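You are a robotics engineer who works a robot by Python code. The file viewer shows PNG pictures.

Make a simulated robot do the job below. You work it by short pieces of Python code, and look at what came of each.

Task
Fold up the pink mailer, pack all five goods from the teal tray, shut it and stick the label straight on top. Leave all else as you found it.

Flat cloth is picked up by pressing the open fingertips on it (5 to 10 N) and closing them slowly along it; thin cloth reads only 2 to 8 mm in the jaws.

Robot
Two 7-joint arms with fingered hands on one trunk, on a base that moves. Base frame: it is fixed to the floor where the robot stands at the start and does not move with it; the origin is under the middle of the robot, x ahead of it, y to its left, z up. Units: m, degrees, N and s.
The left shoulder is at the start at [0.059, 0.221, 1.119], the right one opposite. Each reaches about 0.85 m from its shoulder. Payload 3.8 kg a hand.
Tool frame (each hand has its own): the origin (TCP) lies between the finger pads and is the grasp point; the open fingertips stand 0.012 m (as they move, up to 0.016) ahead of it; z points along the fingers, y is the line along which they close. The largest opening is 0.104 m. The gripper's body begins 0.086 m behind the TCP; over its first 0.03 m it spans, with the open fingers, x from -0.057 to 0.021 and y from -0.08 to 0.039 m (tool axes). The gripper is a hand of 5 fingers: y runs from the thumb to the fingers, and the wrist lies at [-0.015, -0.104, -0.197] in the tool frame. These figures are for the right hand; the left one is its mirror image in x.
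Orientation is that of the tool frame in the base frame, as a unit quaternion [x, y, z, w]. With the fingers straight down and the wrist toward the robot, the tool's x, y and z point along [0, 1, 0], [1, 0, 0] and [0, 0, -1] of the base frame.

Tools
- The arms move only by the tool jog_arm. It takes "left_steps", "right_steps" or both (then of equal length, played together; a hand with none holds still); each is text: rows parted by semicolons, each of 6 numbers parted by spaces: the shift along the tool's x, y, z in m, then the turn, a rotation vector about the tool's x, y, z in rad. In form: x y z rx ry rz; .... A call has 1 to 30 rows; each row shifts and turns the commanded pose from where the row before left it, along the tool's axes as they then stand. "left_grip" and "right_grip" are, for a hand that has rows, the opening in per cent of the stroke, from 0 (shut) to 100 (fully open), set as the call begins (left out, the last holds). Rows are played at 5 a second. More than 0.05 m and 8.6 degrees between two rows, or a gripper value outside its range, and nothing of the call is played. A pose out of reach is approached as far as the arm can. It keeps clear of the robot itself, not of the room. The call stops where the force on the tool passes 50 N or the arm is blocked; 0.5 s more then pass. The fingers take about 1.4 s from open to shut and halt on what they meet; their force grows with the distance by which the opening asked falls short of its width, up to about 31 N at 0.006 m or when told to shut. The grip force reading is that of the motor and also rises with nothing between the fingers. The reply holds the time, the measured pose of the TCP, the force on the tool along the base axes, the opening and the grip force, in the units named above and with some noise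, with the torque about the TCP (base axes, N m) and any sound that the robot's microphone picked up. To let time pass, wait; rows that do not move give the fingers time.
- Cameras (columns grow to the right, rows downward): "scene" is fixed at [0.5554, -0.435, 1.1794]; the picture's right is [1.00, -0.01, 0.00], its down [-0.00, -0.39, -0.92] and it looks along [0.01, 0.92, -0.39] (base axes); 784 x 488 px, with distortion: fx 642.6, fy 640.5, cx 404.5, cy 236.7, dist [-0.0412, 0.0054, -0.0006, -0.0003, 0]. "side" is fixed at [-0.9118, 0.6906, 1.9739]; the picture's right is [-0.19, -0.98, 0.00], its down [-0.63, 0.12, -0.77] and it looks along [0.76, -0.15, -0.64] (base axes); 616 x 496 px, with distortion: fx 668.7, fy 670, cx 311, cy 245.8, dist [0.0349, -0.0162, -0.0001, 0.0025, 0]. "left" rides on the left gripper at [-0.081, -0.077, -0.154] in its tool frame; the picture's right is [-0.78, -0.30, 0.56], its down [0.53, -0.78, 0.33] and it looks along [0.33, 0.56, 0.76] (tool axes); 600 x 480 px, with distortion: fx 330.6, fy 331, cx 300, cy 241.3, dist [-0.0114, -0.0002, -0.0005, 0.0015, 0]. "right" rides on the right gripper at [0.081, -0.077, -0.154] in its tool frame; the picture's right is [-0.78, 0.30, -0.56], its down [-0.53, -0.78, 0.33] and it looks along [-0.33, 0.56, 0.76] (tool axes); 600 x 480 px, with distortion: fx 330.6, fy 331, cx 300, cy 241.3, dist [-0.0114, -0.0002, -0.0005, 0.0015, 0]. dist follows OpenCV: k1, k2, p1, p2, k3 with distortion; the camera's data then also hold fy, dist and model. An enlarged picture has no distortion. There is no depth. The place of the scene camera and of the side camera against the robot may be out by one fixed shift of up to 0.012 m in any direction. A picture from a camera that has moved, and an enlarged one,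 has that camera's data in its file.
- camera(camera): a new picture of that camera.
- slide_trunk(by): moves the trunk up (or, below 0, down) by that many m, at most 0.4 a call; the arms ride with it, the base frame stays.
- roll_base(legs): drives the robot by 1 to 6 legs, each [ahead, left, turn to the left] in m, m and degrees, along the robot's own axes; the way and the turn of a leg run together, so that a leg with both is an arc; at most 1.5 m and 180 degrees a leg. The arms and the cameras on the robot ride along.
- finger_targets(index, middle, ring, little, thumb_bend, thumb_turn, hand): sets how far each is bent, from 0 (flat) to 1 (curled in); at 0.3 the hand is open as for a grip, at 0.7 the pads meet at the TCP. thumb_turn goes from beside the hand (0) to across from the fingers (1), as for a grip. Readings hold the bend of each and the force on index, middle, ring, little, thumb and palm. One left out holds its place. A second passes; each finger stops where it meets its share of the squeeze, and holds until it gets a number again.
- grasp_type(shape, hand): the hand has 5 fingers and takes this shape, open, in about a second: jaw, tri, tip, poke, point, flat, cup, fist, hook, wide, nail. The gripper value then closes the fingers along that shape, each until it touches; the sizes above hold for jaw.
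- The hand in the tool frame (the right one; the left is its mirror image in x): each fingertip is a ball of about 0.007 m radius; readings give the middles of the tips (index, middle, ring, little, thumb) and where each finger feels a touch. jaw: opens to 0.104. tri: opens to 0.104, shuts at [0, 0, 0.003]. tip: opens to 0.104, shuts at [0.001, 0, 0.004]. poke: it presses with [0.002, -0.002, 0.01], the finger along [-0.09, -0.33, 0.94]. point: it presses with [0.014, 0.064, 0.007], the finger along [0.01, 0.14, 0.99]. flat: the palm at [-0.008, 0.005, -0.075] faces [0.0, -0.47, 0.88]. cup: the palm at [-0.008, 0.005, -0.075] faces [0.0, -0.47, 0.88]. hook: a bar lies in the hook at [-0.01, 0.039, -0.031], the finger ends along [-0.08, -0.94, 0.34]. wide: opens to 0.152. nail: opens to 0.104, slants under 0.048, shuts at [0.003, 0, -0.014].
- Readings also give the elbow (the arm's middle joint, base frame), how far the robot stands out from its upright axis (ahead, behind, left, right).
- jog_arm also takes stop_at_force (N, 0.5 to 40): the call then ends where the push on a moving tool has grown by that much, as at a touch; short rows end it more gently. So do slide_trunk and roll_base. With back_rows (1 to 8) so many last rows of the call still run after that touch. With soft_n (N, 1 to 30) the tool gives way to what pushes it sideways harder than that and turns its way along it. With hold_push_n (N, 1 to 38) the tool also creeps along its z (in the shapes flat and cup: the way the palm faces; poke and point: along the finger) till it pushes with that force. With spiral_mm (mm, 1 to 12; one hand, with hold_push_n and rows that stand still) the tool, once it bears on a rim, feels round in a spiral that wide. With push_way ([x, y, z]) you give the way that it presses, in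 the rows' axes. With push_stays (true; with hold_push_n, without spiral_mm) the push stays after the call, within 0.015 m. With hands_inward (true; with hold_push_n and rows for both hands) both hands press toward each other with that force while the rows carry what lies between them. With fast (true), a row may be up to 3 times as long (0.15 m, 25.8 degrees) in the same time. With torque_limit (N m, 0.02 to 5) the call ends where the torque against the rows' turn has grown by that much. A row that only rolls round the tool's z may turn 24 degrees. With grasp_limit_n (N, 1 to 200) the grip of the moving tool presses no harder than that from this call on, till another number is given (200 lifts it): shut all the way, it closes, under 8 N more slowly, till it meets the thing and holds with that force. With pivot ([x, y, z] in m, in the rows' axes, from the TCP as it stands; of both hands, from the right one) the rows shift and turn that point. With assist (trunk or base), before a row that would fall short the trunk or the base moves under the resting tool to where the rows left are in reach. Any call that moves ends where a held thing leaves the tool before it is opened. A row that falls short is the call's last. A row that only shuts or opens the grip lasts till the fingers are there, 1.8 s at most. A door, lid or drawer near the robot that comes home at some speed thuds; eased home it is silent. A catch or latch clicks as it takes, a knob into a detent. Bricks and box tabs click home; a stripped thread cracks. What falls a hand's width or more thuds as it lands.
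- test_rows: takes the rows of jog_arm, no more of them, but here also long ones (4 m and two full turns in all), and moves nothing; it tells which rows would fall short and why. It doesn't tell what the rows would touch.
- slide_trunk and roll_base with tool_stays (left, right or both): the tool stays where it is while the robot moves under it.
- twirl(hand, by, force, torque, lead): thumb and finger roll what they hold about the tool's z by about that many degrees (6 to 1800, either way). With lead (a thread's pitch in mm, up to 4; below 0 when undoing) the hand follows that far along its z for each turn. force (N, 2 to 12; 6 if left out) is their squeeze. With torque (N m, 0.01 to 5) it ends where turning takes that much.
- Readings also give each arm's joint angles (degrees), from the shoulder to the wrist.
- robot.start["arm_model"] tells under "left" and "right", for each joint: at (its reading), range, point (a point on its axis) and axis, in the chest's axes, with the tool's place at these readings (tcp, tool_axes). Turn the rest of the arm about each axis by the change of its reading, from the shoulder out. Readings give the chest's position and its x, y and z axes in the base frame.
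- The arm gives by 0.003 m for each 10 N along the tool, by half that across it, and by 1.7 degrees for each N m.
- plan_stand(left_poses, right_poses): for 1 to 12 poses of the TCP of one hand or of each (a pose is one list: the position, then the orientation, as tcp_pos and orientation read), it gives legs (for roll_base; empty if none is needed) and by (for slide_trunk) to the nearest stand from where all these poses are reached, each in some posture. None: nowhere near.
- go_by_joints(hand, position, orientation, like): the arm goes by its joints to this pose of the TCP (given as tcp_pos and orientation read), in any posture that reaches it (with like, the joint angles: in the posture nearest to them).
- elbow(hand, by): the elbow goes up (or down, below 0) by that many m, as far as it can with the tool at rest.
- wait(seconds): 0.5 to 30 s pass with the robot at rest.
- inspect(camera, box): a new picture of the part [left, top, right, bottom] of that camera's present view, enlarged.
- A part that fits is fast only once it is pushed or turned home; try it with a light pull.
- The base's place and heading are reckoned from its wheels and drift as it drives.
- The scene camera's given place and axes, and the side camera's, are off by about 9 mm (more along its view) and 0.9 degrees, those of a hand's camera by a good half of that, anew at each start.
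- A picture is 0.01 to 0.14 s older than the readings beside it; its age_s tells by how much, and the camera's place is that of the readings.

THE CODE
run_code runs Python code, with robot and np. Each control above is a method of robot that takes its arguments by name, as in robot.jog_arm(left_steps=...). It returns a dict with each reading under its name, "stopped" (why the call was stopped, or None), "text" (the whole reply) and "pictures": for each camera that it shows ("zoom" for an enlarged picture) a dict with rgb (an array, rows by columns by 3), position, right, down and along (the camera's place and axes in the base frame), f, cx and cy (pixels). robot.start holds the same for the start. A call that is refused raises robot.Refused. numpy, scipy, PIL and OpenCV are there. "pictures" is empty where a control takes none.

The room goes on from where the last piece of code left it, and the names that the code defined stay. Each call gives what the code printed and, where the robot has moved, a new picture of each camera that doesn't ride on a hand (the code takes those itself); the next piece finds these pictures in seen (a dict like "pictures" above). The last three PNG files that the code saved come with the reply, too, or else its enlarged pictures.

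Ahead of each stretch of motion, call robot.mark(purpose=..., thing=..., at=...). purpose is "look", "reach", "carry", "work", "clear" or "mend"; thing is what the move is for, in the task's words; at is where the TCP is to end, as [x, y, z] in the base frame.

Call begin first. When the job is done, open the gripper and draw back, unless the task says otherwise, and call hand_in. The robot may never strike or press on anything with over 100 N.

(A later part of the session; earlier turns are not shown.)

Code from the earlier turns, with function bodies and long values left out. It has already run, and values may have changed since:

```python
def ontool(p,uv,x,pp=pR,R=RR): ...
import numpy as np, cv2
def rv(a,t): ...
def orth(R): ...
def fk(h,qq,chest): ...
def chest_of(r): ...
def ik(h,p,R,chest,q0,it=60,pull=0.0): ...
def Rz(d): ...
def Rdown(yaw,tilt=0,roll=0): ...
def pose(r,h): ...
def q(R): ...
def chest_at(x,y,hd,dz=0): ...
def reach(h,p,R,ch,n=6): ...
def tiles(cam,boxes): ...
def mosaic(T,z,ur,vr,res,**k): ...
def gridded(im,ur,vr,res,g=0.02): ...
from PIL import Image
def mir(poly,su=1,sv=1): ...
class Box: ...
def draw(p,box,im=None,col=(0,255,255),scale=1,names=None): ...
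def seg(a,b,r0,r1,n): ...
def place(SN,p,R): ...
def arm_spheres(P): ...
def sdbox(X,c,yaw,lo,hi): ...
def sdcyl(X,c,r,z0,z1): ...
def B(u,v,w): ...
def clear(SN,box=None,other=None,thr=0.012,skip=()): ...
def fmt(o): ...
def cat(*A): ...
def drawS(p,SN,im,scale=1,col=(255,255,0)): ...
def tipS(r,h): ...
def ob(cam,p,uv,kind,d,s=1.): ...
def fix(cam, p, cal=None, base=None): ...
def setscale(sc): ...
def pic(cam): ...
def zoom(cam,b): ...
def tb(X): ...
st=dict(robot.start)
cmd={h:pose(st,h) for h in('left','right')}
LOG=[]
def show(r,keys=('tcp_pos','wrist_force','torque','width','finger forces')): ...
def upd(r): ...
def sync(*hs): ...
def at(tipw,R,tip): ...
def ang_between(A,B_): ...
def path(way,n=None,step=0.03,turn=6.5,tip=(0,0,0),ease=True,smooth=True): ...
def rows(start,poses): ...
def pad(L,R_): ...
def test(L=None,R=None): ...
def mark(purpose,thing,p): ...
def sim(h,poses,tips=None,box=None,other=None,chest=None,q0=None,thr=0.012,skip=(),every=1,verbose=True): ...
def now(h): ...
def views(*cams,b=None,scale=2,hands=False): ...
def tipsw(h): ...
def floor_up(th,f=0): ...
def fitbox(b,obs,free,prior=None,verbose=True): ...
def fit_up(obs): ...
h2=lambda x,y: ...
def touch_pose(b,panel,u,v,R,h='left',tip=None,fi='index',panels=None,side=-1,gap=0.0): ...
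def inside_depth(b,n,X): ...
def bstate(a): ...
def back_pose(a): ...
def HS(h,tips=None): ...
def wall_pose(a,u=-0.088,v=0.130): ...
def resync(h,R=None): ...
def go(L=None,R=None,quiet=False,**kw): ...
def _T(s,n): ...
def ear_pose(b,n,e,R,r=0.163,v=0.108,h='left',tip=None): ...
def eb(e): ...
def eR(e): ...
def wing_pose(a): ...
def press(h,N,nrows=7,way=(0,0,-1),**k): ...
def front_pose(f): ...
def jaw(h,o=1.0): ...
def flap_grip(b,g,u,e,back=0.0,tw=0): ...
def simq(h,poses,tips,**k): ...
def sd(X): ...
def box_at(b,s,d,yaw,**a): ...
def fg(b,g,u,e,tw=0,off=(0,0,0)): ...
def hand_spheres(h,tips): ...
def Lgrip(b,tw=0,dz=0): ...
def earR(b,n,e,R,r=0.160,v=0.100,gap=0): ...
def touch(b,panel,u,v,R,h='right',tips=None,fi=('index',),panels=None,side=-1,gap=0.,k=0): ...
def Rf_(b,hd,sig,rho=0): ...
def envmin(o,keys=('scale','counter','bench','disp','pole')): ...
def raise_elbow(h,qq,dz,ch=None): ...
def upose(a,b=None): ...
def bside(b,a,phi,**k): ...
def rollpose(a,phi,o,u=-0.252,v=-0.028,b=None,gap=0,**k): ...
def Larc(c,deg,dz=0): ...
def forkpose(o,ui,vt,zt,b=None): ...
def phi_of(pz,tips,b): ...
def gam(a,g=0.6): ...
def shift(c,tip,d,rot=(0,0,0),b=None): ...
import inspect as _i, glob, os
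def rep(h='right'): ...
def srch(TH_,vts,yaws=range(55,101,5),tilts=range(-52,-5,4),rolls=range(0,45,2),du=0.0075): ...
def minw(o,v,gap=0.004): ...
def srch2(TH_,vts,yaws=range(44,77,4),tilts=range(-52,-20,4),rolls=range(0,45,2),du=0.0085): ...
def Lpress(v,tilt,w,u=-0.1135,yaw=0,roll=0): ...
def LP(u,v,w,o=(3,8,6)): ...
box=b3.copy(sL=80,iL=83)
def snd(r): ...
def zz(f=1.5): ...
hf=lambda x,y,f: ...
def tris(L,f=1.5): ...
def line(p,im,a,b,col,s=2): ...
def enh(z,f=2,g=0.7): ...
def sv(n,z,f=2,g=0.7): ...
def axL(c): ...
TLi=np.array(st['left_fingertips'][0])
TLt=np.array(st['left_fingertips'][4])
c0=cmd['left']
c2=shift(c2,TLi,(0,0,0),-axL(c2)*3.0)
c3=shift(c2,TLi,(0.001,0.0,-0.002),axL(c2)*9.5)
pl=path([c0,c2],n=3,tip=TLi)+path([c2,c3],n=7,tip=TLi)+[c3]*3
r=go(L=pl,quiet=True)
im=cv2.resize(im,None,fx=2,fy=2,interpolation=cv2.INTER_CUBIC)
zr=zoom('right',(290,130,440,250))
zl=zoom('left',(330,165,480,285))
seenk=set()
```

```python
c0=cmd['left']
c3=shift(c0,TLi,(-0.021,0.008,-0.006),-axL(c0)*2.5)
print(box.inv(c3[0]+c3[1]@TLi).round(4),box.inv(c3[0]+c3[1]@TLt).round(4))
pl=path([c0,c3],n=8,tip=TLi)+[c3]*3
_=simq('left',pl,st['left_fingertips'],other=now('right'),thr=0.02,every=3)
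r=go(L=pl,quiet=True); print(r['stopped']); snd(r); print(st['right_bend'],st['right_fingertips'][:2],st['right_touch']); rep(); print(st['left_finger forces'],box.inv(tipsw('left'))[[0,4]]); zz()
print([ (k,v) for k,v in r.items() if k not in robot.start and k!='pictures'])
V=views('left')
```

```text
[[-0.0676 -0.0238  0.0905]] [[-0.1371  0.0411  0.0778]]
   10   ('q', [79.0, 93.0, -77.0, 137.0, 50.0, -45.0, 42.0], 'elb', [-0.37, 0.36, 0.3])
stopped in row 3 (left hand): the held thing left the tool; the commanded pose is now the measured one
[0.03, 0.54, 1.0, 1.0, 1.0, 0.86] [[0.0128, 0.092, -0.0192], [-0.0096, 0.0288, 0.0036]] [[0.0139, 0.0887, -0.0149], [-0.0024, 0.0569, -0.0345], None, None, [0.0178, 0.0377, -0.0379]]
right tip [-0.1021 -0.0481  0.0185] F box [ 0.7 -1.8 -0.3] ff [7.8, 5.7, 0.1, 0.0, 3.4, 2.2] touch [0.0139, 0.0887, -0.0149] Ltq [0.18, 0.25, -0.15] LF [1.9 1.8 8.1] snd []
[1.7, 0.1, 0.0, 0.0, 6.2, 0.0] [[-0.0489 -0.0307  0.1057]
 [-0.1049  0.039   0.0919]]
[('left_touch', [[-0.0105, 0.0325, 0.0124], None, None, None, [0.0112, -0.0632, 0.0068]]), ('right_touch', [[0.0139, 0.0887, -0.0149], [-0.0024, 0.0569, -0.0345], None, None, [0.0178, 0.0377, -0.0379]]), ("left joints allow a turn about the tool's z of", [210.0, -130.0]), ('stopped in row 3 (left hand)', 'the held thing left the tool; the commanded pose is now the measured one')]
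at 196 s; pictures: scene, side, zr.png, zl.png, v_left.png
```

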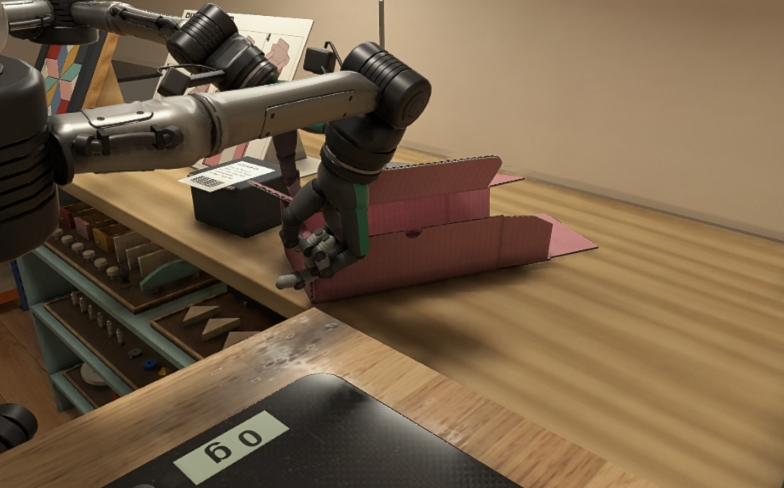

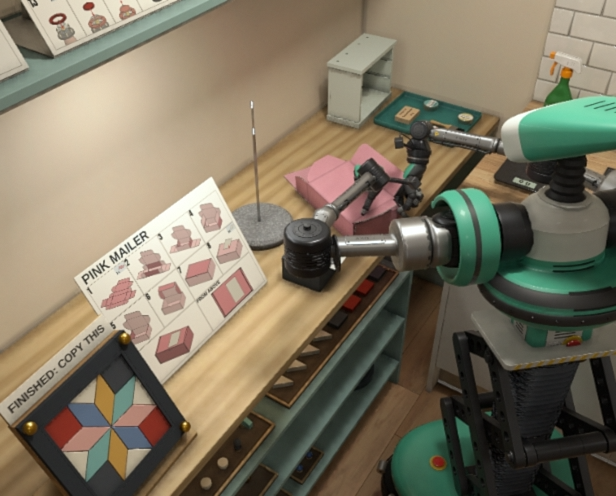

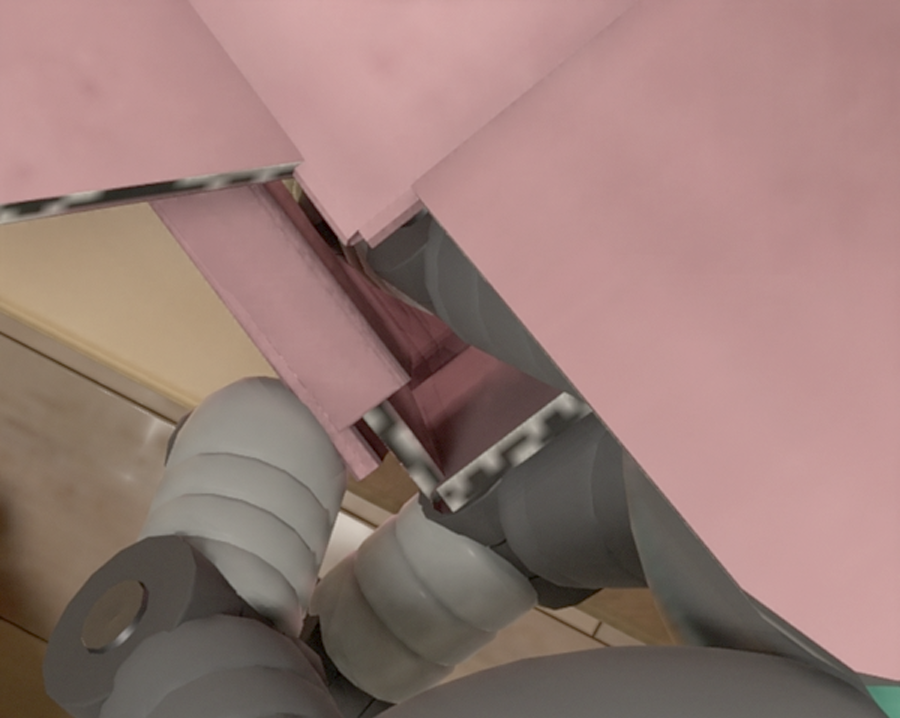

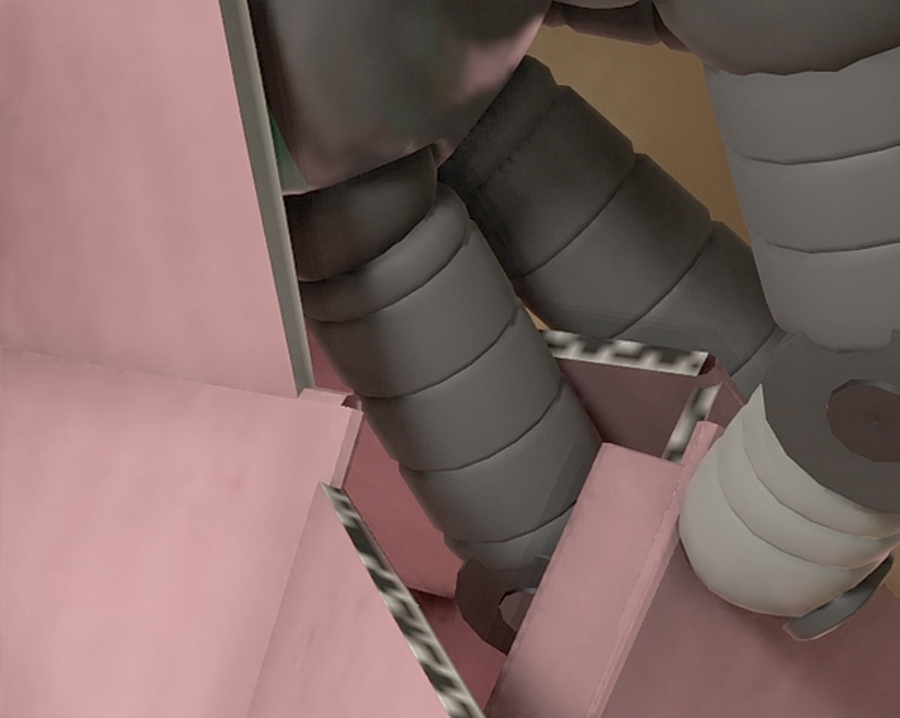

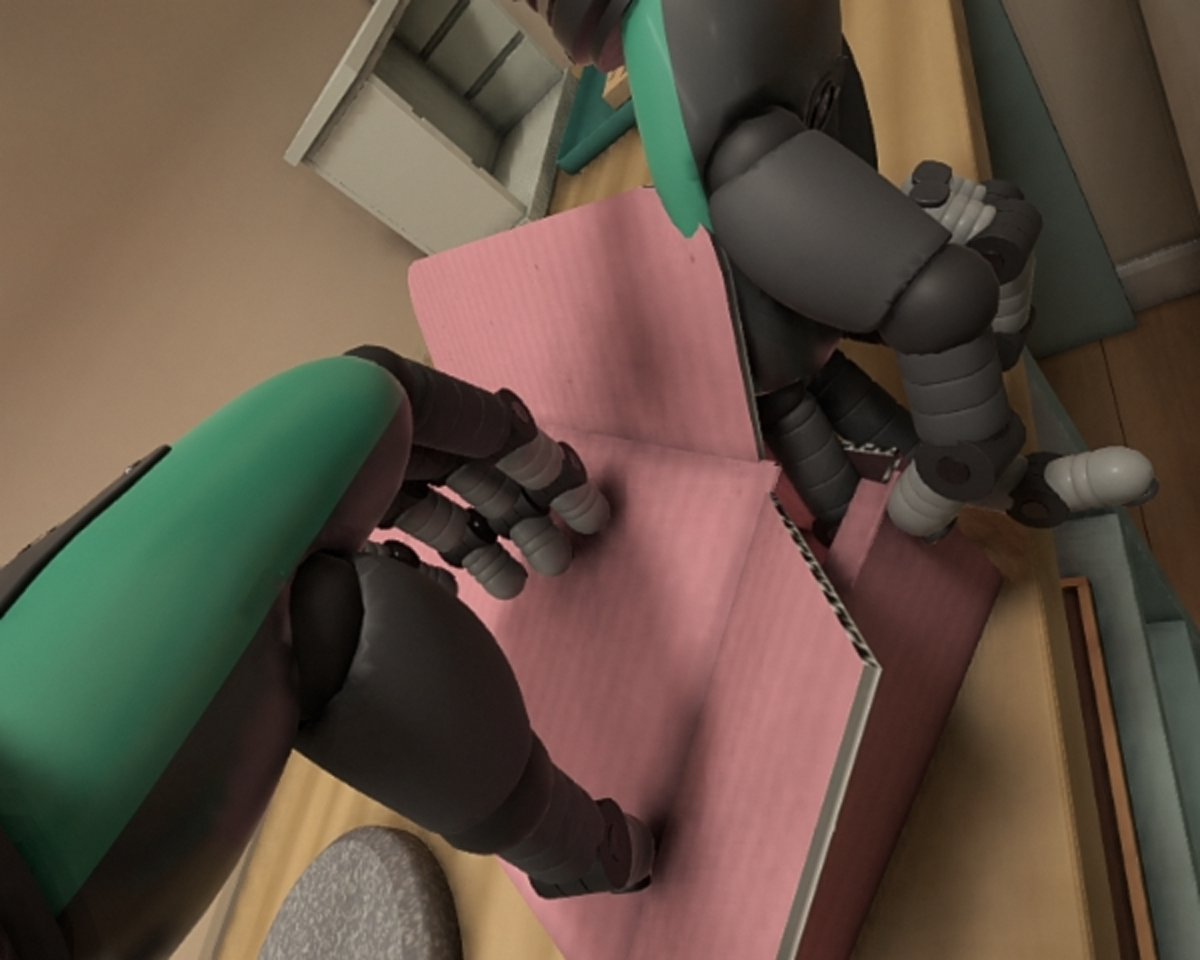

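```python
zr=zoom('right',(315,155,375,203)); 
im=zr['rgb'].astype(float); im=np.clip((im/255)**0.6*380-60,0,255).astype(np.uint8); im=cv2.resize(im,None,fx=2,fy=2,interpolation=cv2.INTER_CUBIC); Image.fromarray(im).save('a.png'); print(zr['f'],box.inv(zr['position']))
print(sorted(glob.glob('*'))[:10],len(glob.glob('*')))
sv('b.png',zoom('scene',(440,195,620,290)))
```

```text
3303.0 [[-0.1065 -0.0673  0.2434]]
['a.png', 'b.png', 'c.png', 'l.png', 'lib1.py', 'lib2.py', 'lib3.py', 'lib4.py', 'mL.png', 'mR.png'] 31
at 196 s; pictures: a.png, b.png
```

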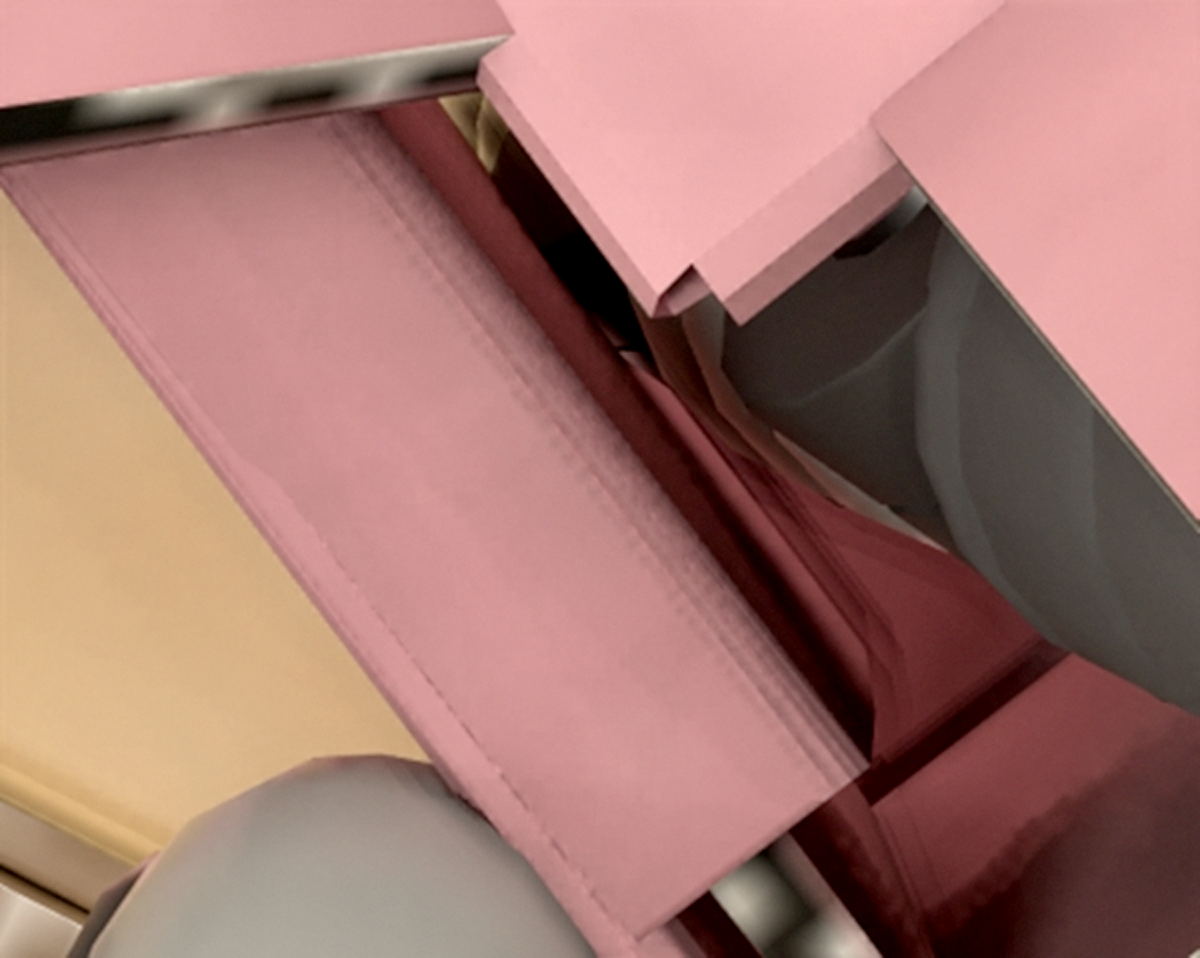

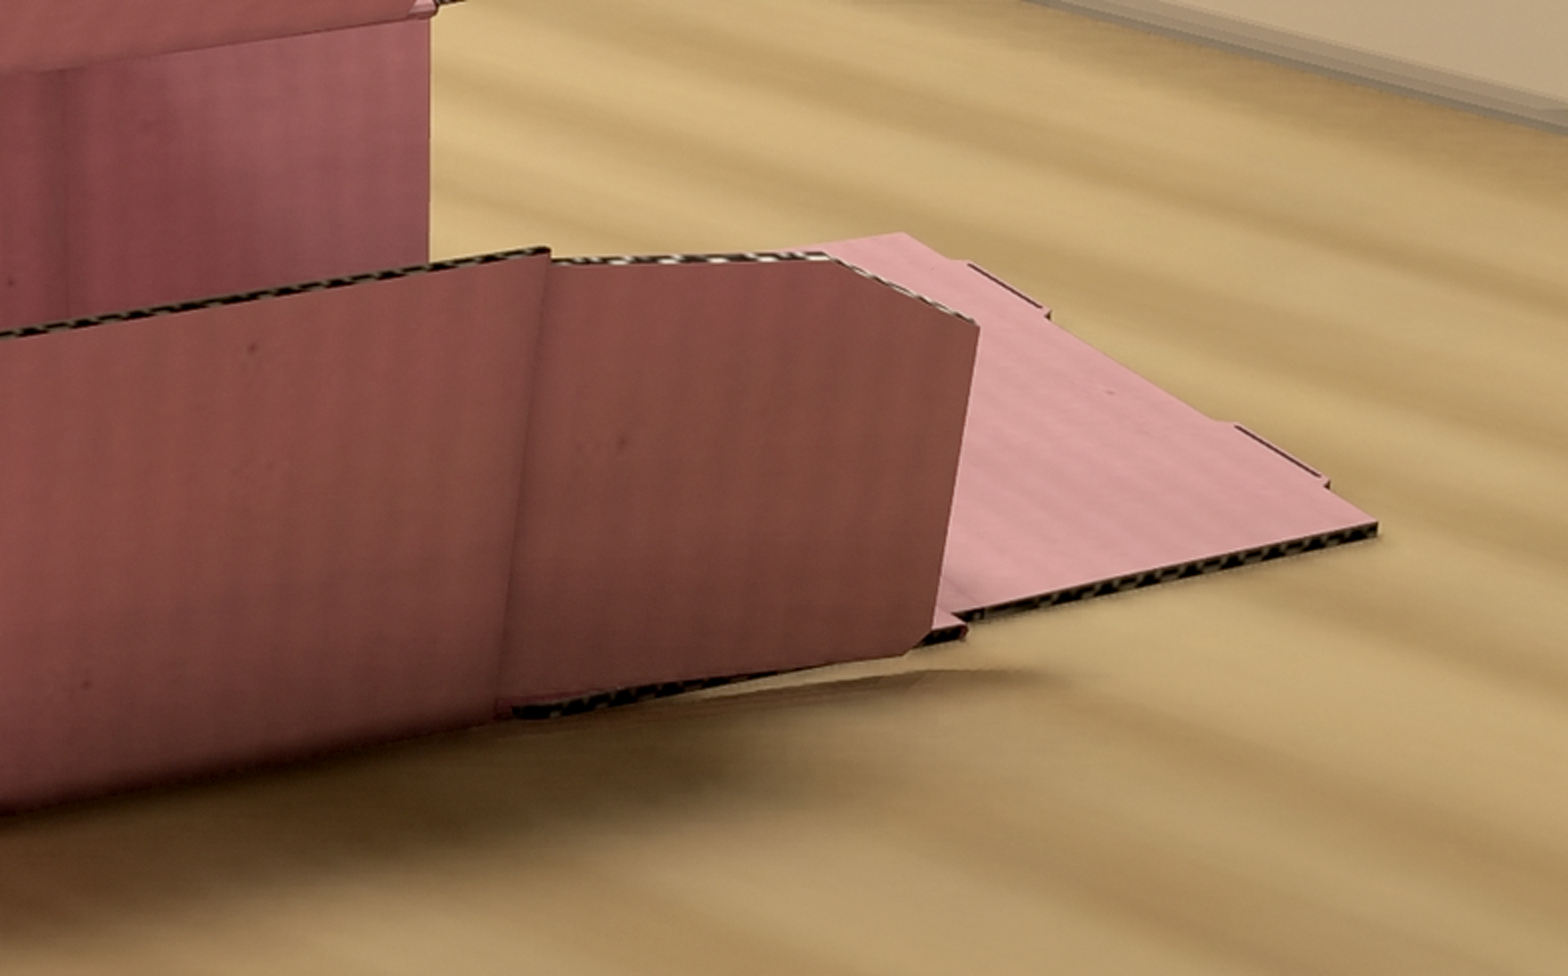

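```python
za=zoom('scene',(565,228,605,253)); sv('a.png',za,2,0.8); print(za['f'])
sv('b.png',zoom('side',(278,160,318,192)),2,0.8)
```

```text
9671.0
at 196 s; pictures: a.png, b.png
```

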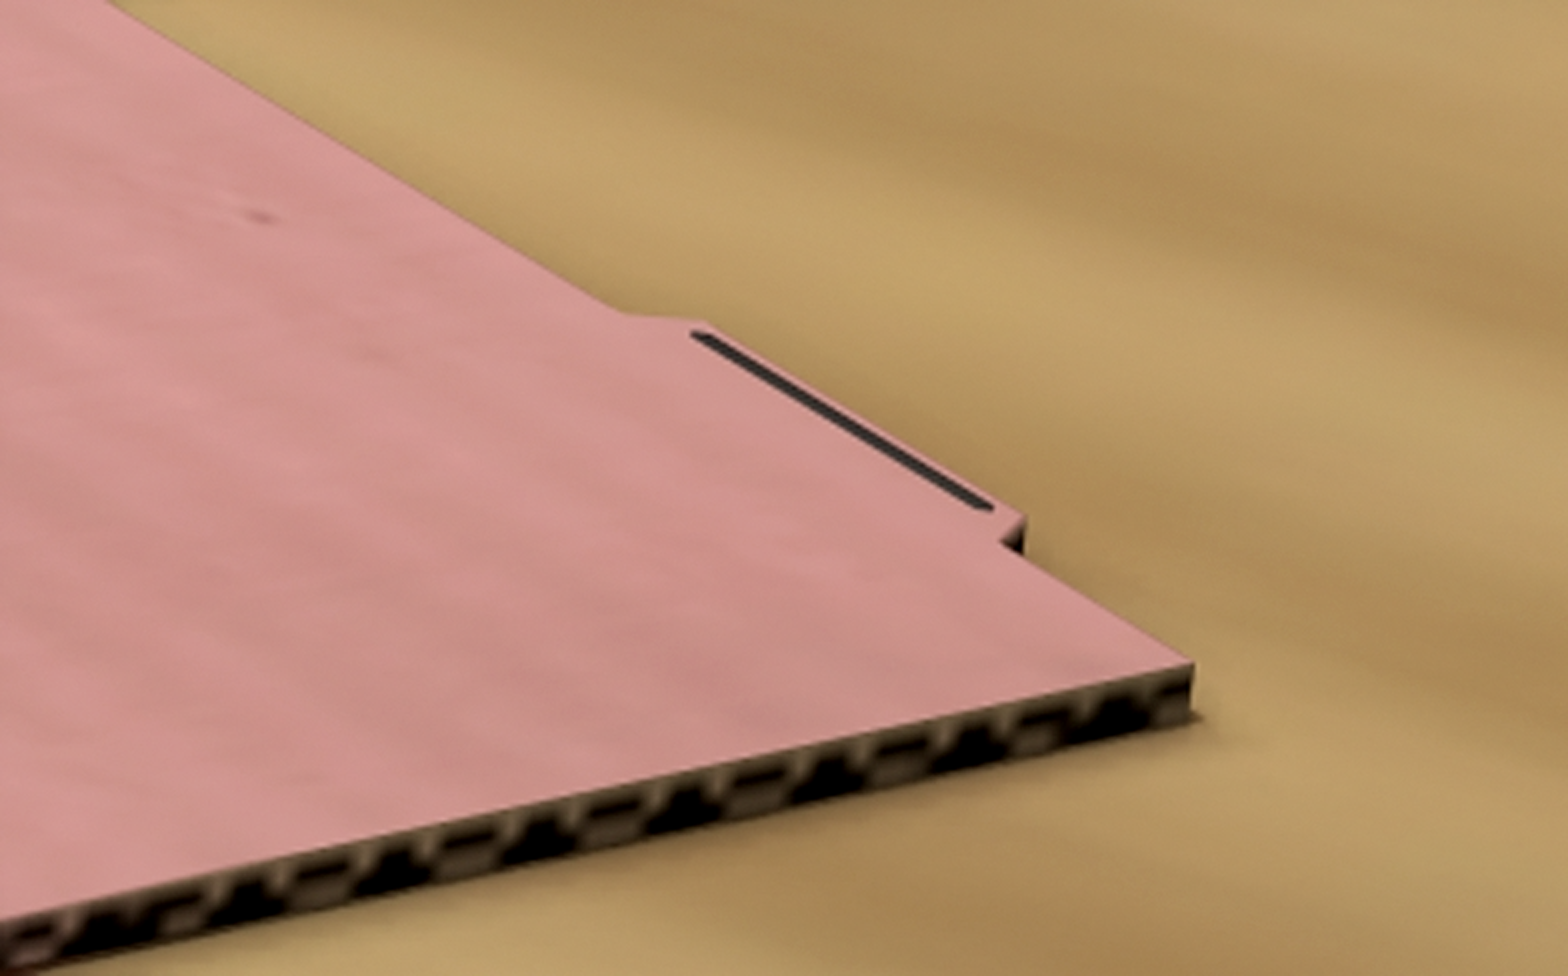

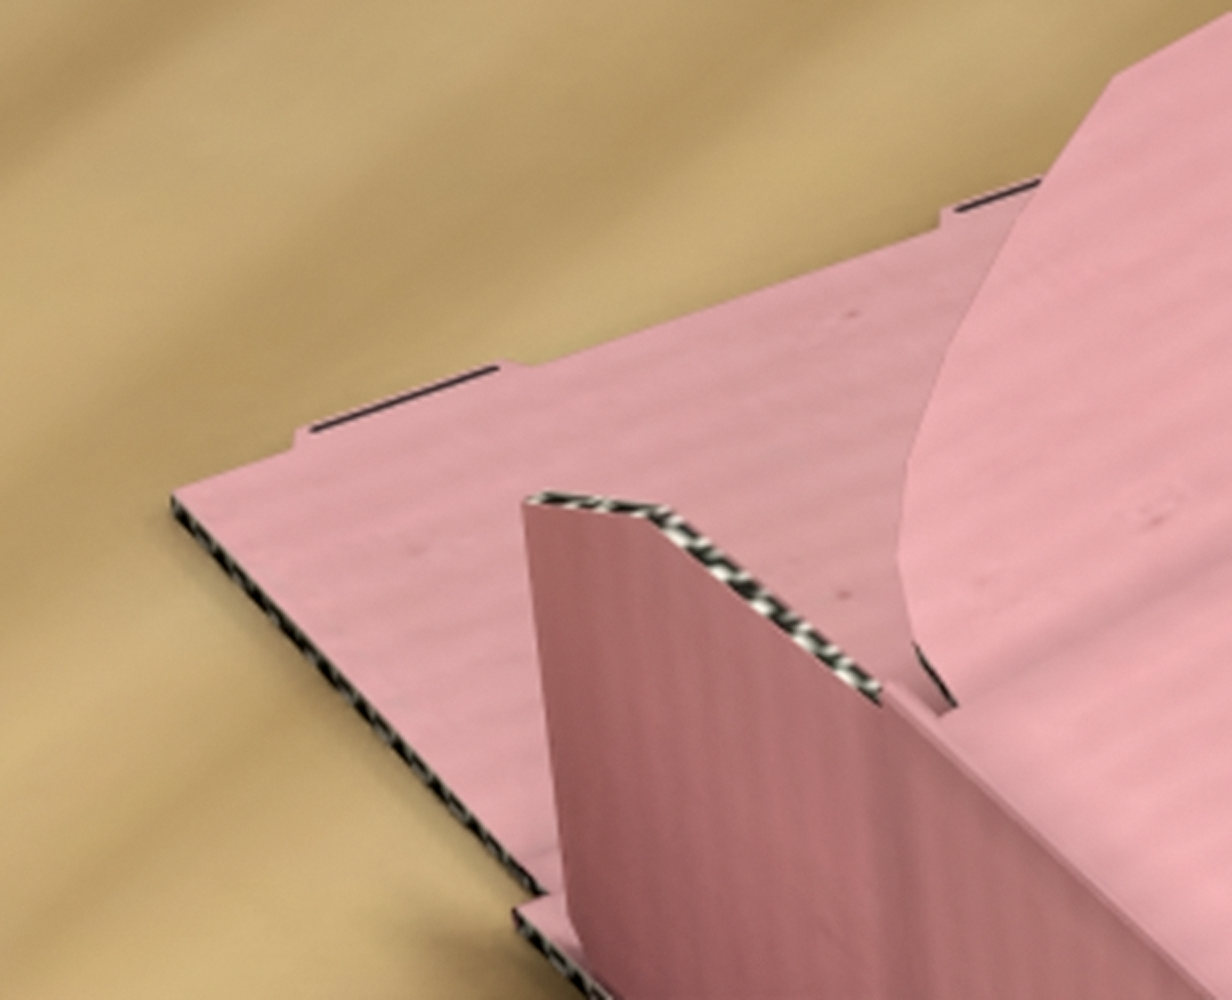

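```python
box.yaw+=2.0; box.c=box.c+ (box.P(-0.115,-0.07,0)-box.P(-0.115,-0.07,0))
pv=box.c+Rz(box.yaw-2.0)@np.array([-0.115,-0.07,0]); box.c=pv-Rz(box.yaw)@np.array([-0.115,-0.07,0])
print(TLt,st['left_fingertips'][4],box.inv(tipsw('left'))[[0,4]])
c0=cmd['left']
c1=shift(c0,TLi,(0,0,-0.003),-axL(c0)*9.0)
c2=shift(c1,TLi,(-0.002,0,0),(0,0,14)); c2=shift(c2,TLi,(0,0,0),-axL(c2)*2.0)
c3=shift(c2,TLi,(0.001,0.0,-0.004),axL(c2)*12)
for c in(c0,c1,c2,c3): print(box.inv(c[0]+c[1]@TLi).round(4),box.inv(c[0]+c[1]@TLt).round(4))
_=simq('left',path([c0,c1,c2,c3],n=12,tip=TLi),st['left_fingertips'],other=now('right'),thr=0.02,every=3)
```

```text
[ 0.0039 -0.0648 -0.0011] [0.0127, -0.0571, -0.0003] [[-0.0475 -0.033   0.1057]
 [-0.1011  0.0386  0.0919]]
[[-0.0472 -0.0322  0.1018]] [[-0.1125  0.0366  0.0876]]
[[-0.0472 -0.0322  0.0988]] [[-0.1132  0.0373  0.0996]]
[[-0.0492 -0.0322  0.0988]] [[-0.13    0.0192  0.1029]]
[[-0.0482 -0.0322  0.0948]] [[-0.128   0.0186  0.0789]]
   6  palm/other_cam:15 
   11   ('q', [78.0, 85.0, -76.0, 138.0, 36.0, -60.0, 60.0], 'elb', [-0.33, 0.35, 0.28])
at 196 s; pictures: none, as the robot has not moved
```

```python
c2=shift(c1,TLi,(-0.001,0,0),(0,0,8)); c2=shift(c2,TLi,(0,0,0),-axL(c2)*2.0)
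c3=shift(c2,TLi,(0.000,0.0,-0.004),axL(c2)*12.5)
def goL(way,n,hold=0,tip=(0,0,0),**k):
    r=go(L=path([cmd['left']]+way,n=n,tip=tip)+[way[-1]]*hold,quiet=True,**k); print(r['stopped']); snd(r); return r
r=goL([c1,c2],6,tip=TLi)
if r['stopped']: r=goL([c2],3,tip=TLi)
print(st['left_finger forces'],box.inv(tipsw('left'))[[0,4]])
r=goL([c3],7,3,tip=TLi)
print(st['right_bend'],st['right_touch']); rep(); print(st['left_finger forces'],box.inv(tipsw('left'))[[0,4]]); zz()
print([ (k,v) for k,v in r.items() if k not in robot.start and k!='pictures'])
V=views('left')
```

```text
stopped in row 4 (left hand): the held thing left the tool; the commanded pose is now the measured one
None
[7.2, 0.1, 0.1, 0.0, 0.1, 0.1] [[-0.0465 -0.036   0.1038]
 [-0.1124  0.0284  0.1059]]
None
[0.03, 0.53, 1.0, 1.0, 1.0, 0.81] [[0.005, 0.0462, -0.0602], [-0.0027, 0.0561, -0.0361], None, None, [0.0221, 0.0374, -0.0388]]
right tip [-0.1017 -0.0494  0.018 ] F box [ 0.1 -0.9 -1.1] ff [10.4, 4.4, 0.0, 0.0, 3.1, 2.6] touch [0.005, 0.0462, -0.0602] Ltq [0.7, 1.0, -0.18] LF [ 3.5  0.1 20.7] snd []
[0.6, 0.1, 0.0, 0.0, 18.7, 0.1] [[-0.0468 -0.036   0.1024]
 [-0.1031  0.0347  0.0926]]
[('left_mean force', [2.99, 1.57, 20.53]), ('left_touch', [[-0.0111, 0.0352, 0.0121], None, None, None, [0.0192, -0.0633, 0.0047]]), ('right_mean force', [0.44, -0.74, -1.12]), ('right_touch', [[0.005, 0.0462, -0.0602], [-0.0027, 0.0561, -0.0361], None, None, [0.0221, 0.0374, -0.0388]]), ("left joints allow a turn about the tool's z of", [220.0, -110.0])]
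at 200 s; pictures: scene, side, zr.png, zl.png, v_left.png
```

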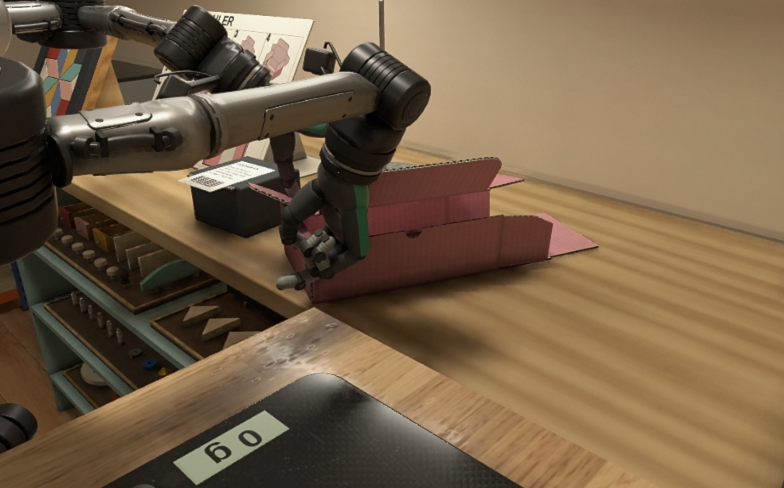

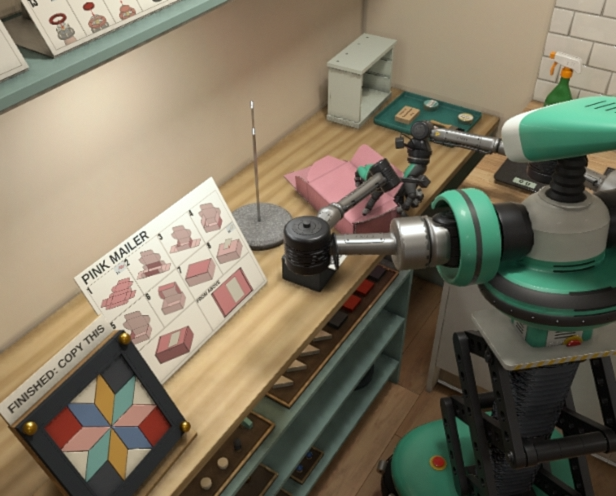

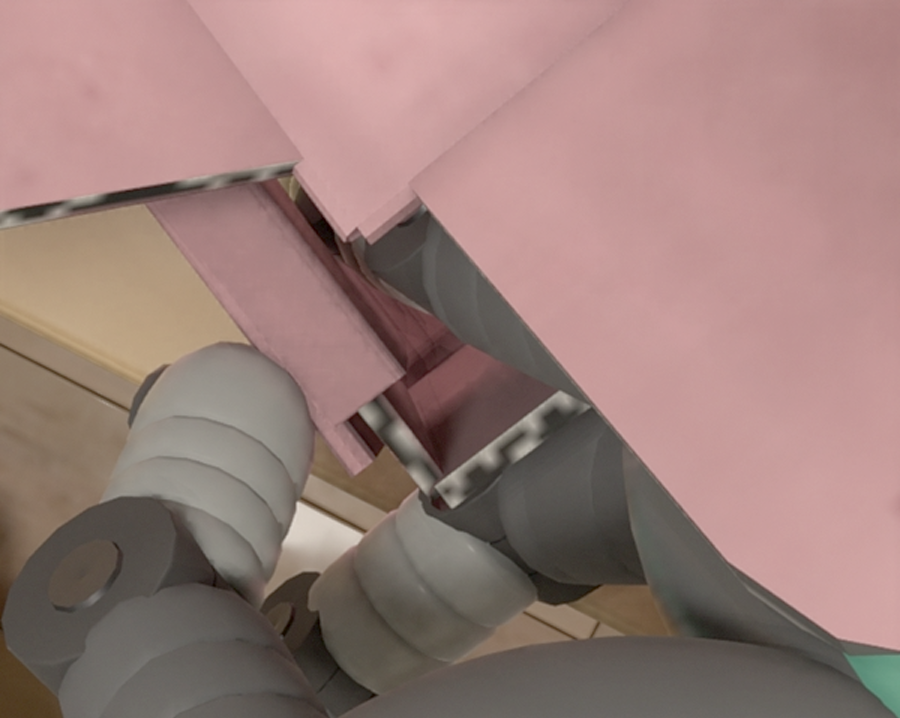

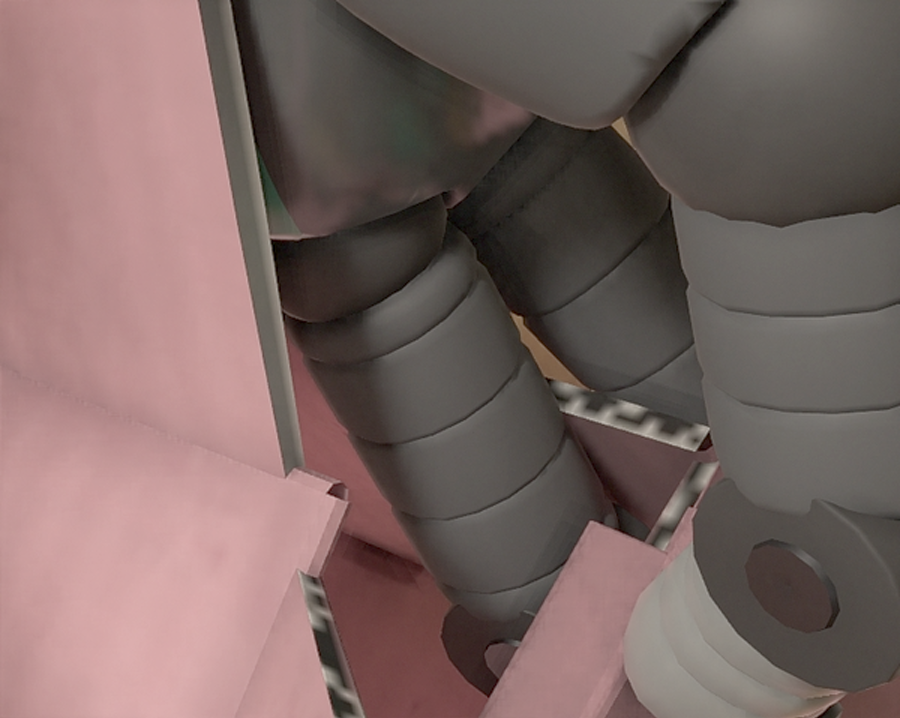

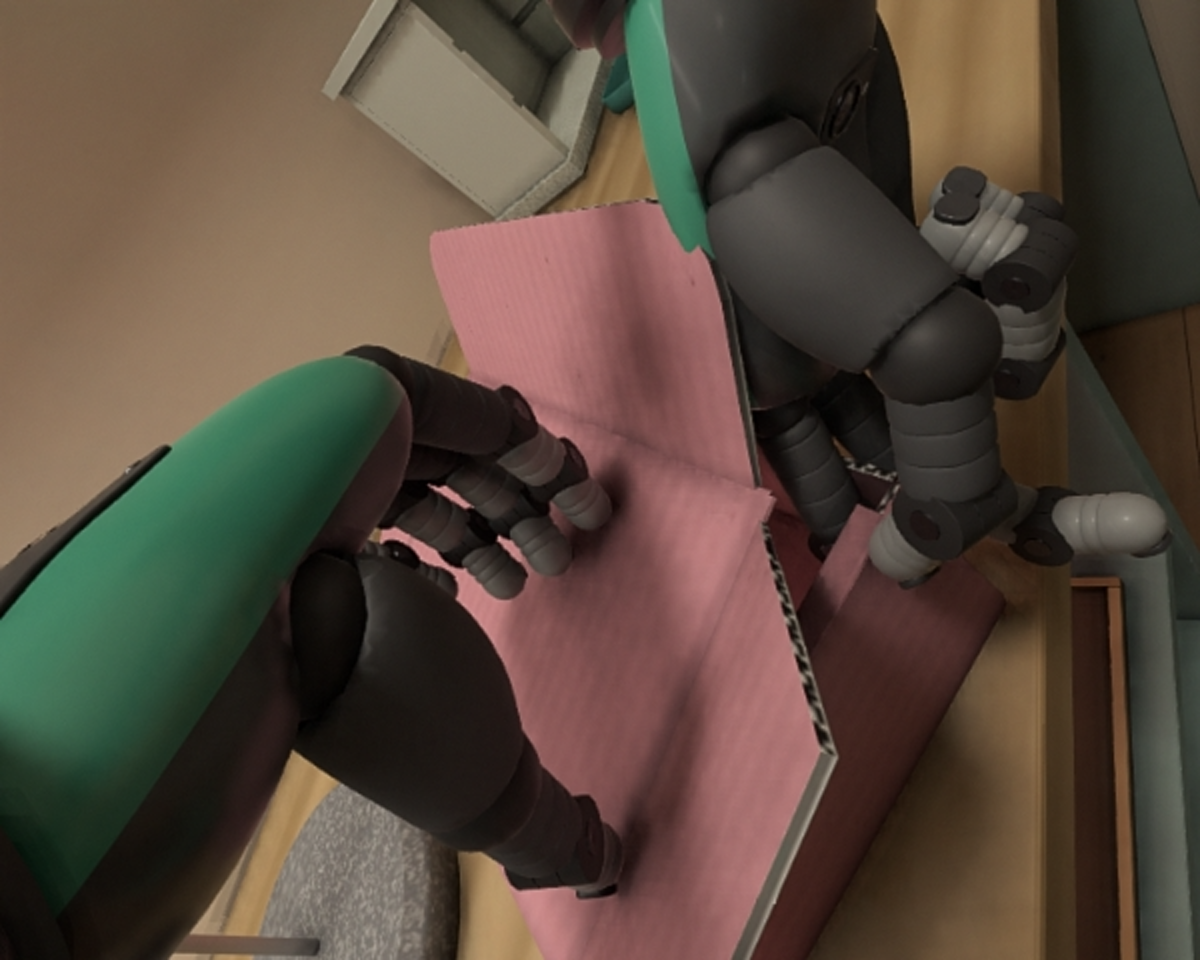

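```python
z0=zoom('right',(315,155,385,211)); sv('a.png',z0,1.5,0.55)
mark('work','pink mailer: check that the left tabs hold',cmd['right'][0])
r=upd(robot.finger_targets(index=0.0,hand='right')); print(r['stopped']); snd(r); print(st['right_bend'],st['right_fingertips'][0],st['right_touch']); rep(); print(st['left_finger forces'])
z1=zoom('right',(315,155,385,211)); sv('b.png',z1,1.5,0.55)
print([ (k,v) for k,v in r.items() if k not in robot.start and k!='pictures'])
```

```text
None
[0.0, 0.54, 1.0, 1.0, 1.0, 0.81] [0.0143, 0.0996, -0.0296] [[0.0058, 0.048, -0.0633], [-0.0021, 0.0573, -0.0365], None, None, [0.0244, 0.0392, -0.0399]]
right tip [-0.0916 -0.0462  0.0187] F box [-1.6 -2.7 -0.4] ff [3.4, 4.4, 0.0, 0.0, 2.3, 2.1] touch [0.0058, 0.048, -0.0633] Ltq [0.65, 0.91, -0.21] LF [ 4.   0.6 18.6] snd []
[1.0, 0.0, 0.1, 0.0, 17.6, 0.0]
[('left_mean force', [3.21, 2.23, 19.26]), ('left_touch', [[-0.0092, 0.0335, 0.0118], None, None, None, [0.0192, -0.063, 0.0051]]), ('right_mean force', [-0.51, -3.08, -0.36]), ('right_touch', [[0.0058, 0.048, -0.0633], [-0.0021, 0.0573, -0.0365], None, None, [0.0244, 0.0392, -0.0399]])]
at 201 s; pictures: scene, side, a.png, b.png
```

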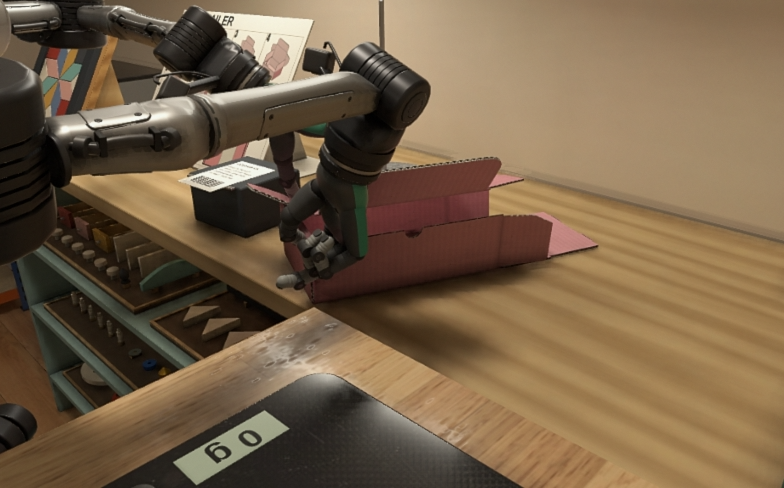

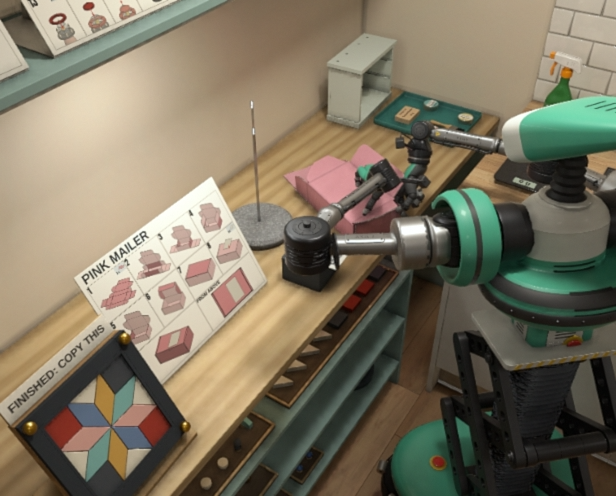

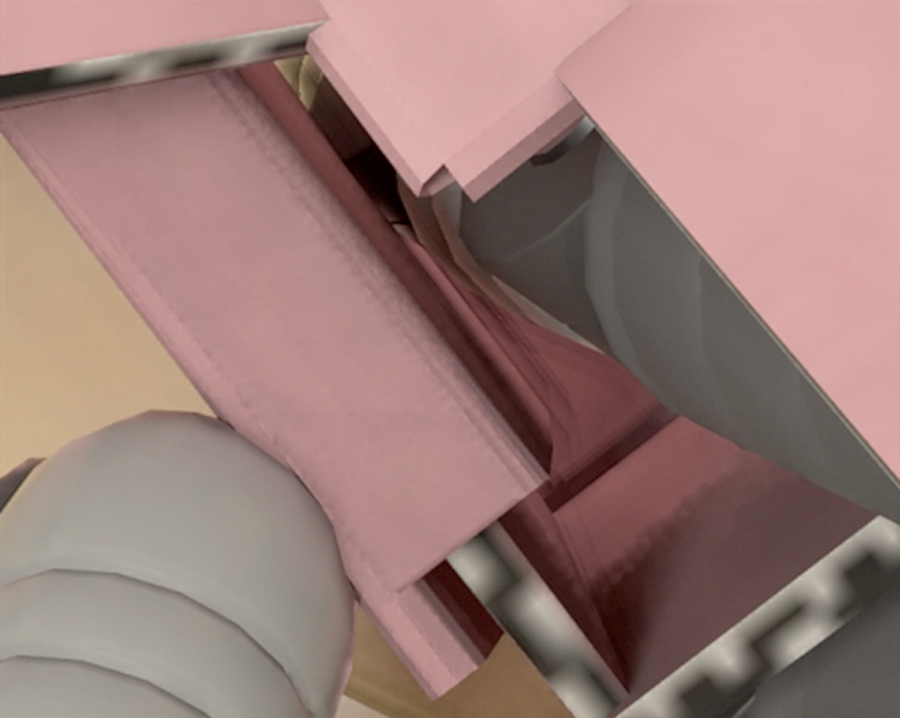

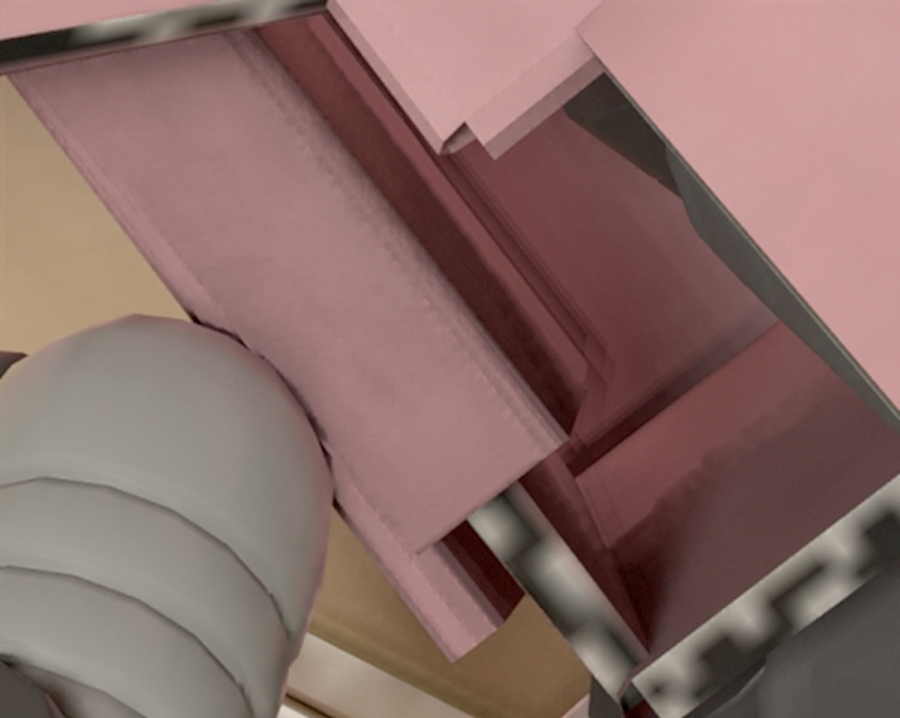

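```python
box=box.copy(sL=85,iL=95,oL=90,F=83,B=87,lid=82,wL=-15,flap=-30)
print(box.c,box.yaw,sd(box.P(-0.118,-0.071,0)))
TLo=jaw('left',0.45); HLo=hand_spheres('left',TLo); ch=chest_of(st); qL=np.radians(st['left_joint angles'])
def Lpinch(b,v,w,o): return b.P(-0.115,v,w),b.Rh(*o)
for yawb in(22,0,-28):
  b=box.copy(lid=45,wL=-10,flap=-15); pv=box.P(-0.118,-0.071,0); b.yaw=yawb; b.c=pv-Rz(yawb)@np.array([-0.118,-0.071,0])
  for o in[(0,0,0),(0,0,12),(0,-12,12),(0,10,12)]:
    P=Lpinch(b,-0.04,0.04,o); qq,e,Pj=ik('left',*P,ch,qL); SN=cat(place(HLo,*P),arm_spheres(Pj))
    print(yawb,o,round(e*1000),np.degrees(qq).round(0),fmt(clear(SN,b,None,0.015)))
```

```text
[0.5456 0.3016 0.8243] 21.821580416374893 [[-0.1611  0.0209]]
22 (0, 0, 0) 0 [ 75.  68. -76. 134.  40. -88.  87.] palm/wL:-11 palm/lid:0 wrist/wL:7 little/lid:11 little/wL:13
22 (0, 0, 12) 0 [  76.   59.  -77.  129.   38. -102.   82.] palm/wL:6 palm/lid:9 index/F:13
22 (0, -12, 12) 0 [  78.   57.  -74.  121.   52. -102.   78.] palm/wL:0 palm/lid:2 palm/flap:7 index/F:12 thumb/oL:14 thumb/sL:14 middle/iL:15 index/iL:15
22 (0, 10, 12) 0 [  73.   60.  -79.  134.   25. -102.   85.] palm/wL:12 index/iL:12 index/F:14 palm/lid:14 index/sL:14
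0 (0, 0, 0) 0 [ 75.  75. -76. 132.  46. -68.  64.] palm/wL:-11 palm/lid:0 wrist/wL:7 little/lid:11 little/wL:13
0 (0, 0, 12) 0 [ 76.  67. -77. 132.  39. -83.  62.] palm/wL:6 palm/lid:9 index/F:13
0 (0, -12, 12) 0 [ 79.  61. -75. 123.  52. -89.  57.] palm/wL:0 palm/lid:2 palm/flap:7 index/F:12 thumb/oL:14 thumb/sL:14 middle/iL:15 index/iL:15
0 (0, 10, 12) 0 [ 73.  71. -79. 137.  25. -77.  68.] palm/wL:12 index/iL:12 index/F:14 palm/lid:14 index/sL:14
-28 (0, 0, 0) 0 [ 77.  77. -76. 123.  67. -51.  24.] palm/wL:-11 palm/lid:0 wrist/wL:7 little/lid:11 little/wL:13
-28 (0, 0, 12) 0 [ 76.  74. -77. 129.  50. -59.  31.] palm/wL:6 palm/lid:9 index/F:13
-28 (0, -12, 12) 0 [ 80.  65. -76. 121.  59. -74.  27.] palm/wL:0 palm/lid:2 palm/flap:7 index/F:12 thumb/oL:14 thumb/sL:14 middle/iL:15 index/iL:15
-28 (0, 10, 12) 0 [ 73.  81. -79. 133.  40. -46.  37.] palm/wL:12 index/iL:12 index/F:14 palm/lid:14 index/sL:14
at 201 s; pictures: none, as the robot has not moved
```

```python
c0=cmd['left']; TLn=np.array(st['left_fingertips']); TLn[4]=[0.003,-0.064,-0.001]
print(box.inv(c0[0]),(box.R.T@c0[1]).round(2))
W1=at(box.P(-0.05,-0.022,0.15),box.Rh(-12,2,-8),TLi)
W2=at(box.P(-0.075,0.0,0.24),box.Rh(-8,-12,0),TLi)
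pl=path([c0,W1,W2],tip=TLi,step=0.018)
bs=[box.copy(lid=a) for a in np.linspace(80,25,len(pl))]
_=simq('left',pl,TLn,box=bs,other=now('right'),thr=0.015,every=1)
```

```text
[[-0.0713 -0.0111  0.093 ]] [[ 0.52  0.81  0.28]
 [ 0.85 -0.53 -0.04]
 [ 0.12  0.25 -0.96]]
   0  thumb/wL:-8 index/lid:-6 middle/lid:-1 thumb/sL:3 thumb/oL:5 ring/lid:7 thumb/iL:10 thumb/lid:10 thumb/eBL:12 
   1  thumb/wL:-8 index/lid:-7 middle/lid:-1 ring/lid:8 thumb/lid:14 thumb/sL:15 index/flap:15 
   2  index/lid:-7 thumb/wL:-5 middle/lid:0 ring/lid:10 index/flap:12 
   3  index/lid:-5 thumb/wL:0 middle/lid:3 index/flap:10 ring/lid:13 
   4  index/lid:-3 thumb/wL:5 middle/lid:6 index/flap:7 
   5  index/lid:0 index/flap:3 middle/lid:11 thumb/wL:11 
   6  index/flap:1 index/lid:2 middle/lid:15 
   7  index/flap:-4 index/lid:7 middle/flap:15 
   8  index/flap:-10 middle/flap:8 index/lid:14 
   9  middle/flap:-4 index/flap:1 ring/flap:14 
   10  middle/flap:-7 ring/flap:1 index/flap:11 
   11  ring/flap:-8 little/flap:4 middle/flap:5 ('q', [100.0, 69.0, -59.0, 118.0, 82.0, -105.0, 58.0], 'elb', [-0.27, 0.3, 0.31])
at 201 s; pictures: none, as the robot has not moved
```

```python
mark('clear','pink mailer: lid',W2[0])
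r=go(L=pl,quiet=True); print(r['stopped']); snd(r)
if r['stopped']:
    p,_=pose(st,'left'); k=int(np.argmin([np.linalg.norm(x[0]-p) for x in pl])); r=go(L=pl[k+1:],quiet=True); print(r['stopped']); snd(r)
rep(); print(st['right_touch'])
V=views('left','right'); z1=zoom('right',(300,135,420,231)); sv('b.png',z1,1.5,0.55)
```

```text
stopped in row 6 (left hand): the held thing left the tool; the commanded pose is now the measured one
None
right tip [-0.0896 -0.046   0.0188] F box [-1.6 -2.7 -0.4] ff [4.8, 4.0, 0.0, 0.1, 1.1, 0.0] touch [0.004, 0.0488, -0.0634] Ltq [0.01, 0.01, 0.03] LF [0.  0.3 0.9] snd []
[[0.004, 0.0488, -0.0634], [-0.0022, 0.0592, -0.0365], None, None, [0.0334, 0.0462, -0.0443]]
at 205 s; pictures: scene, side, v_left.png, v_right.png, b.png
```

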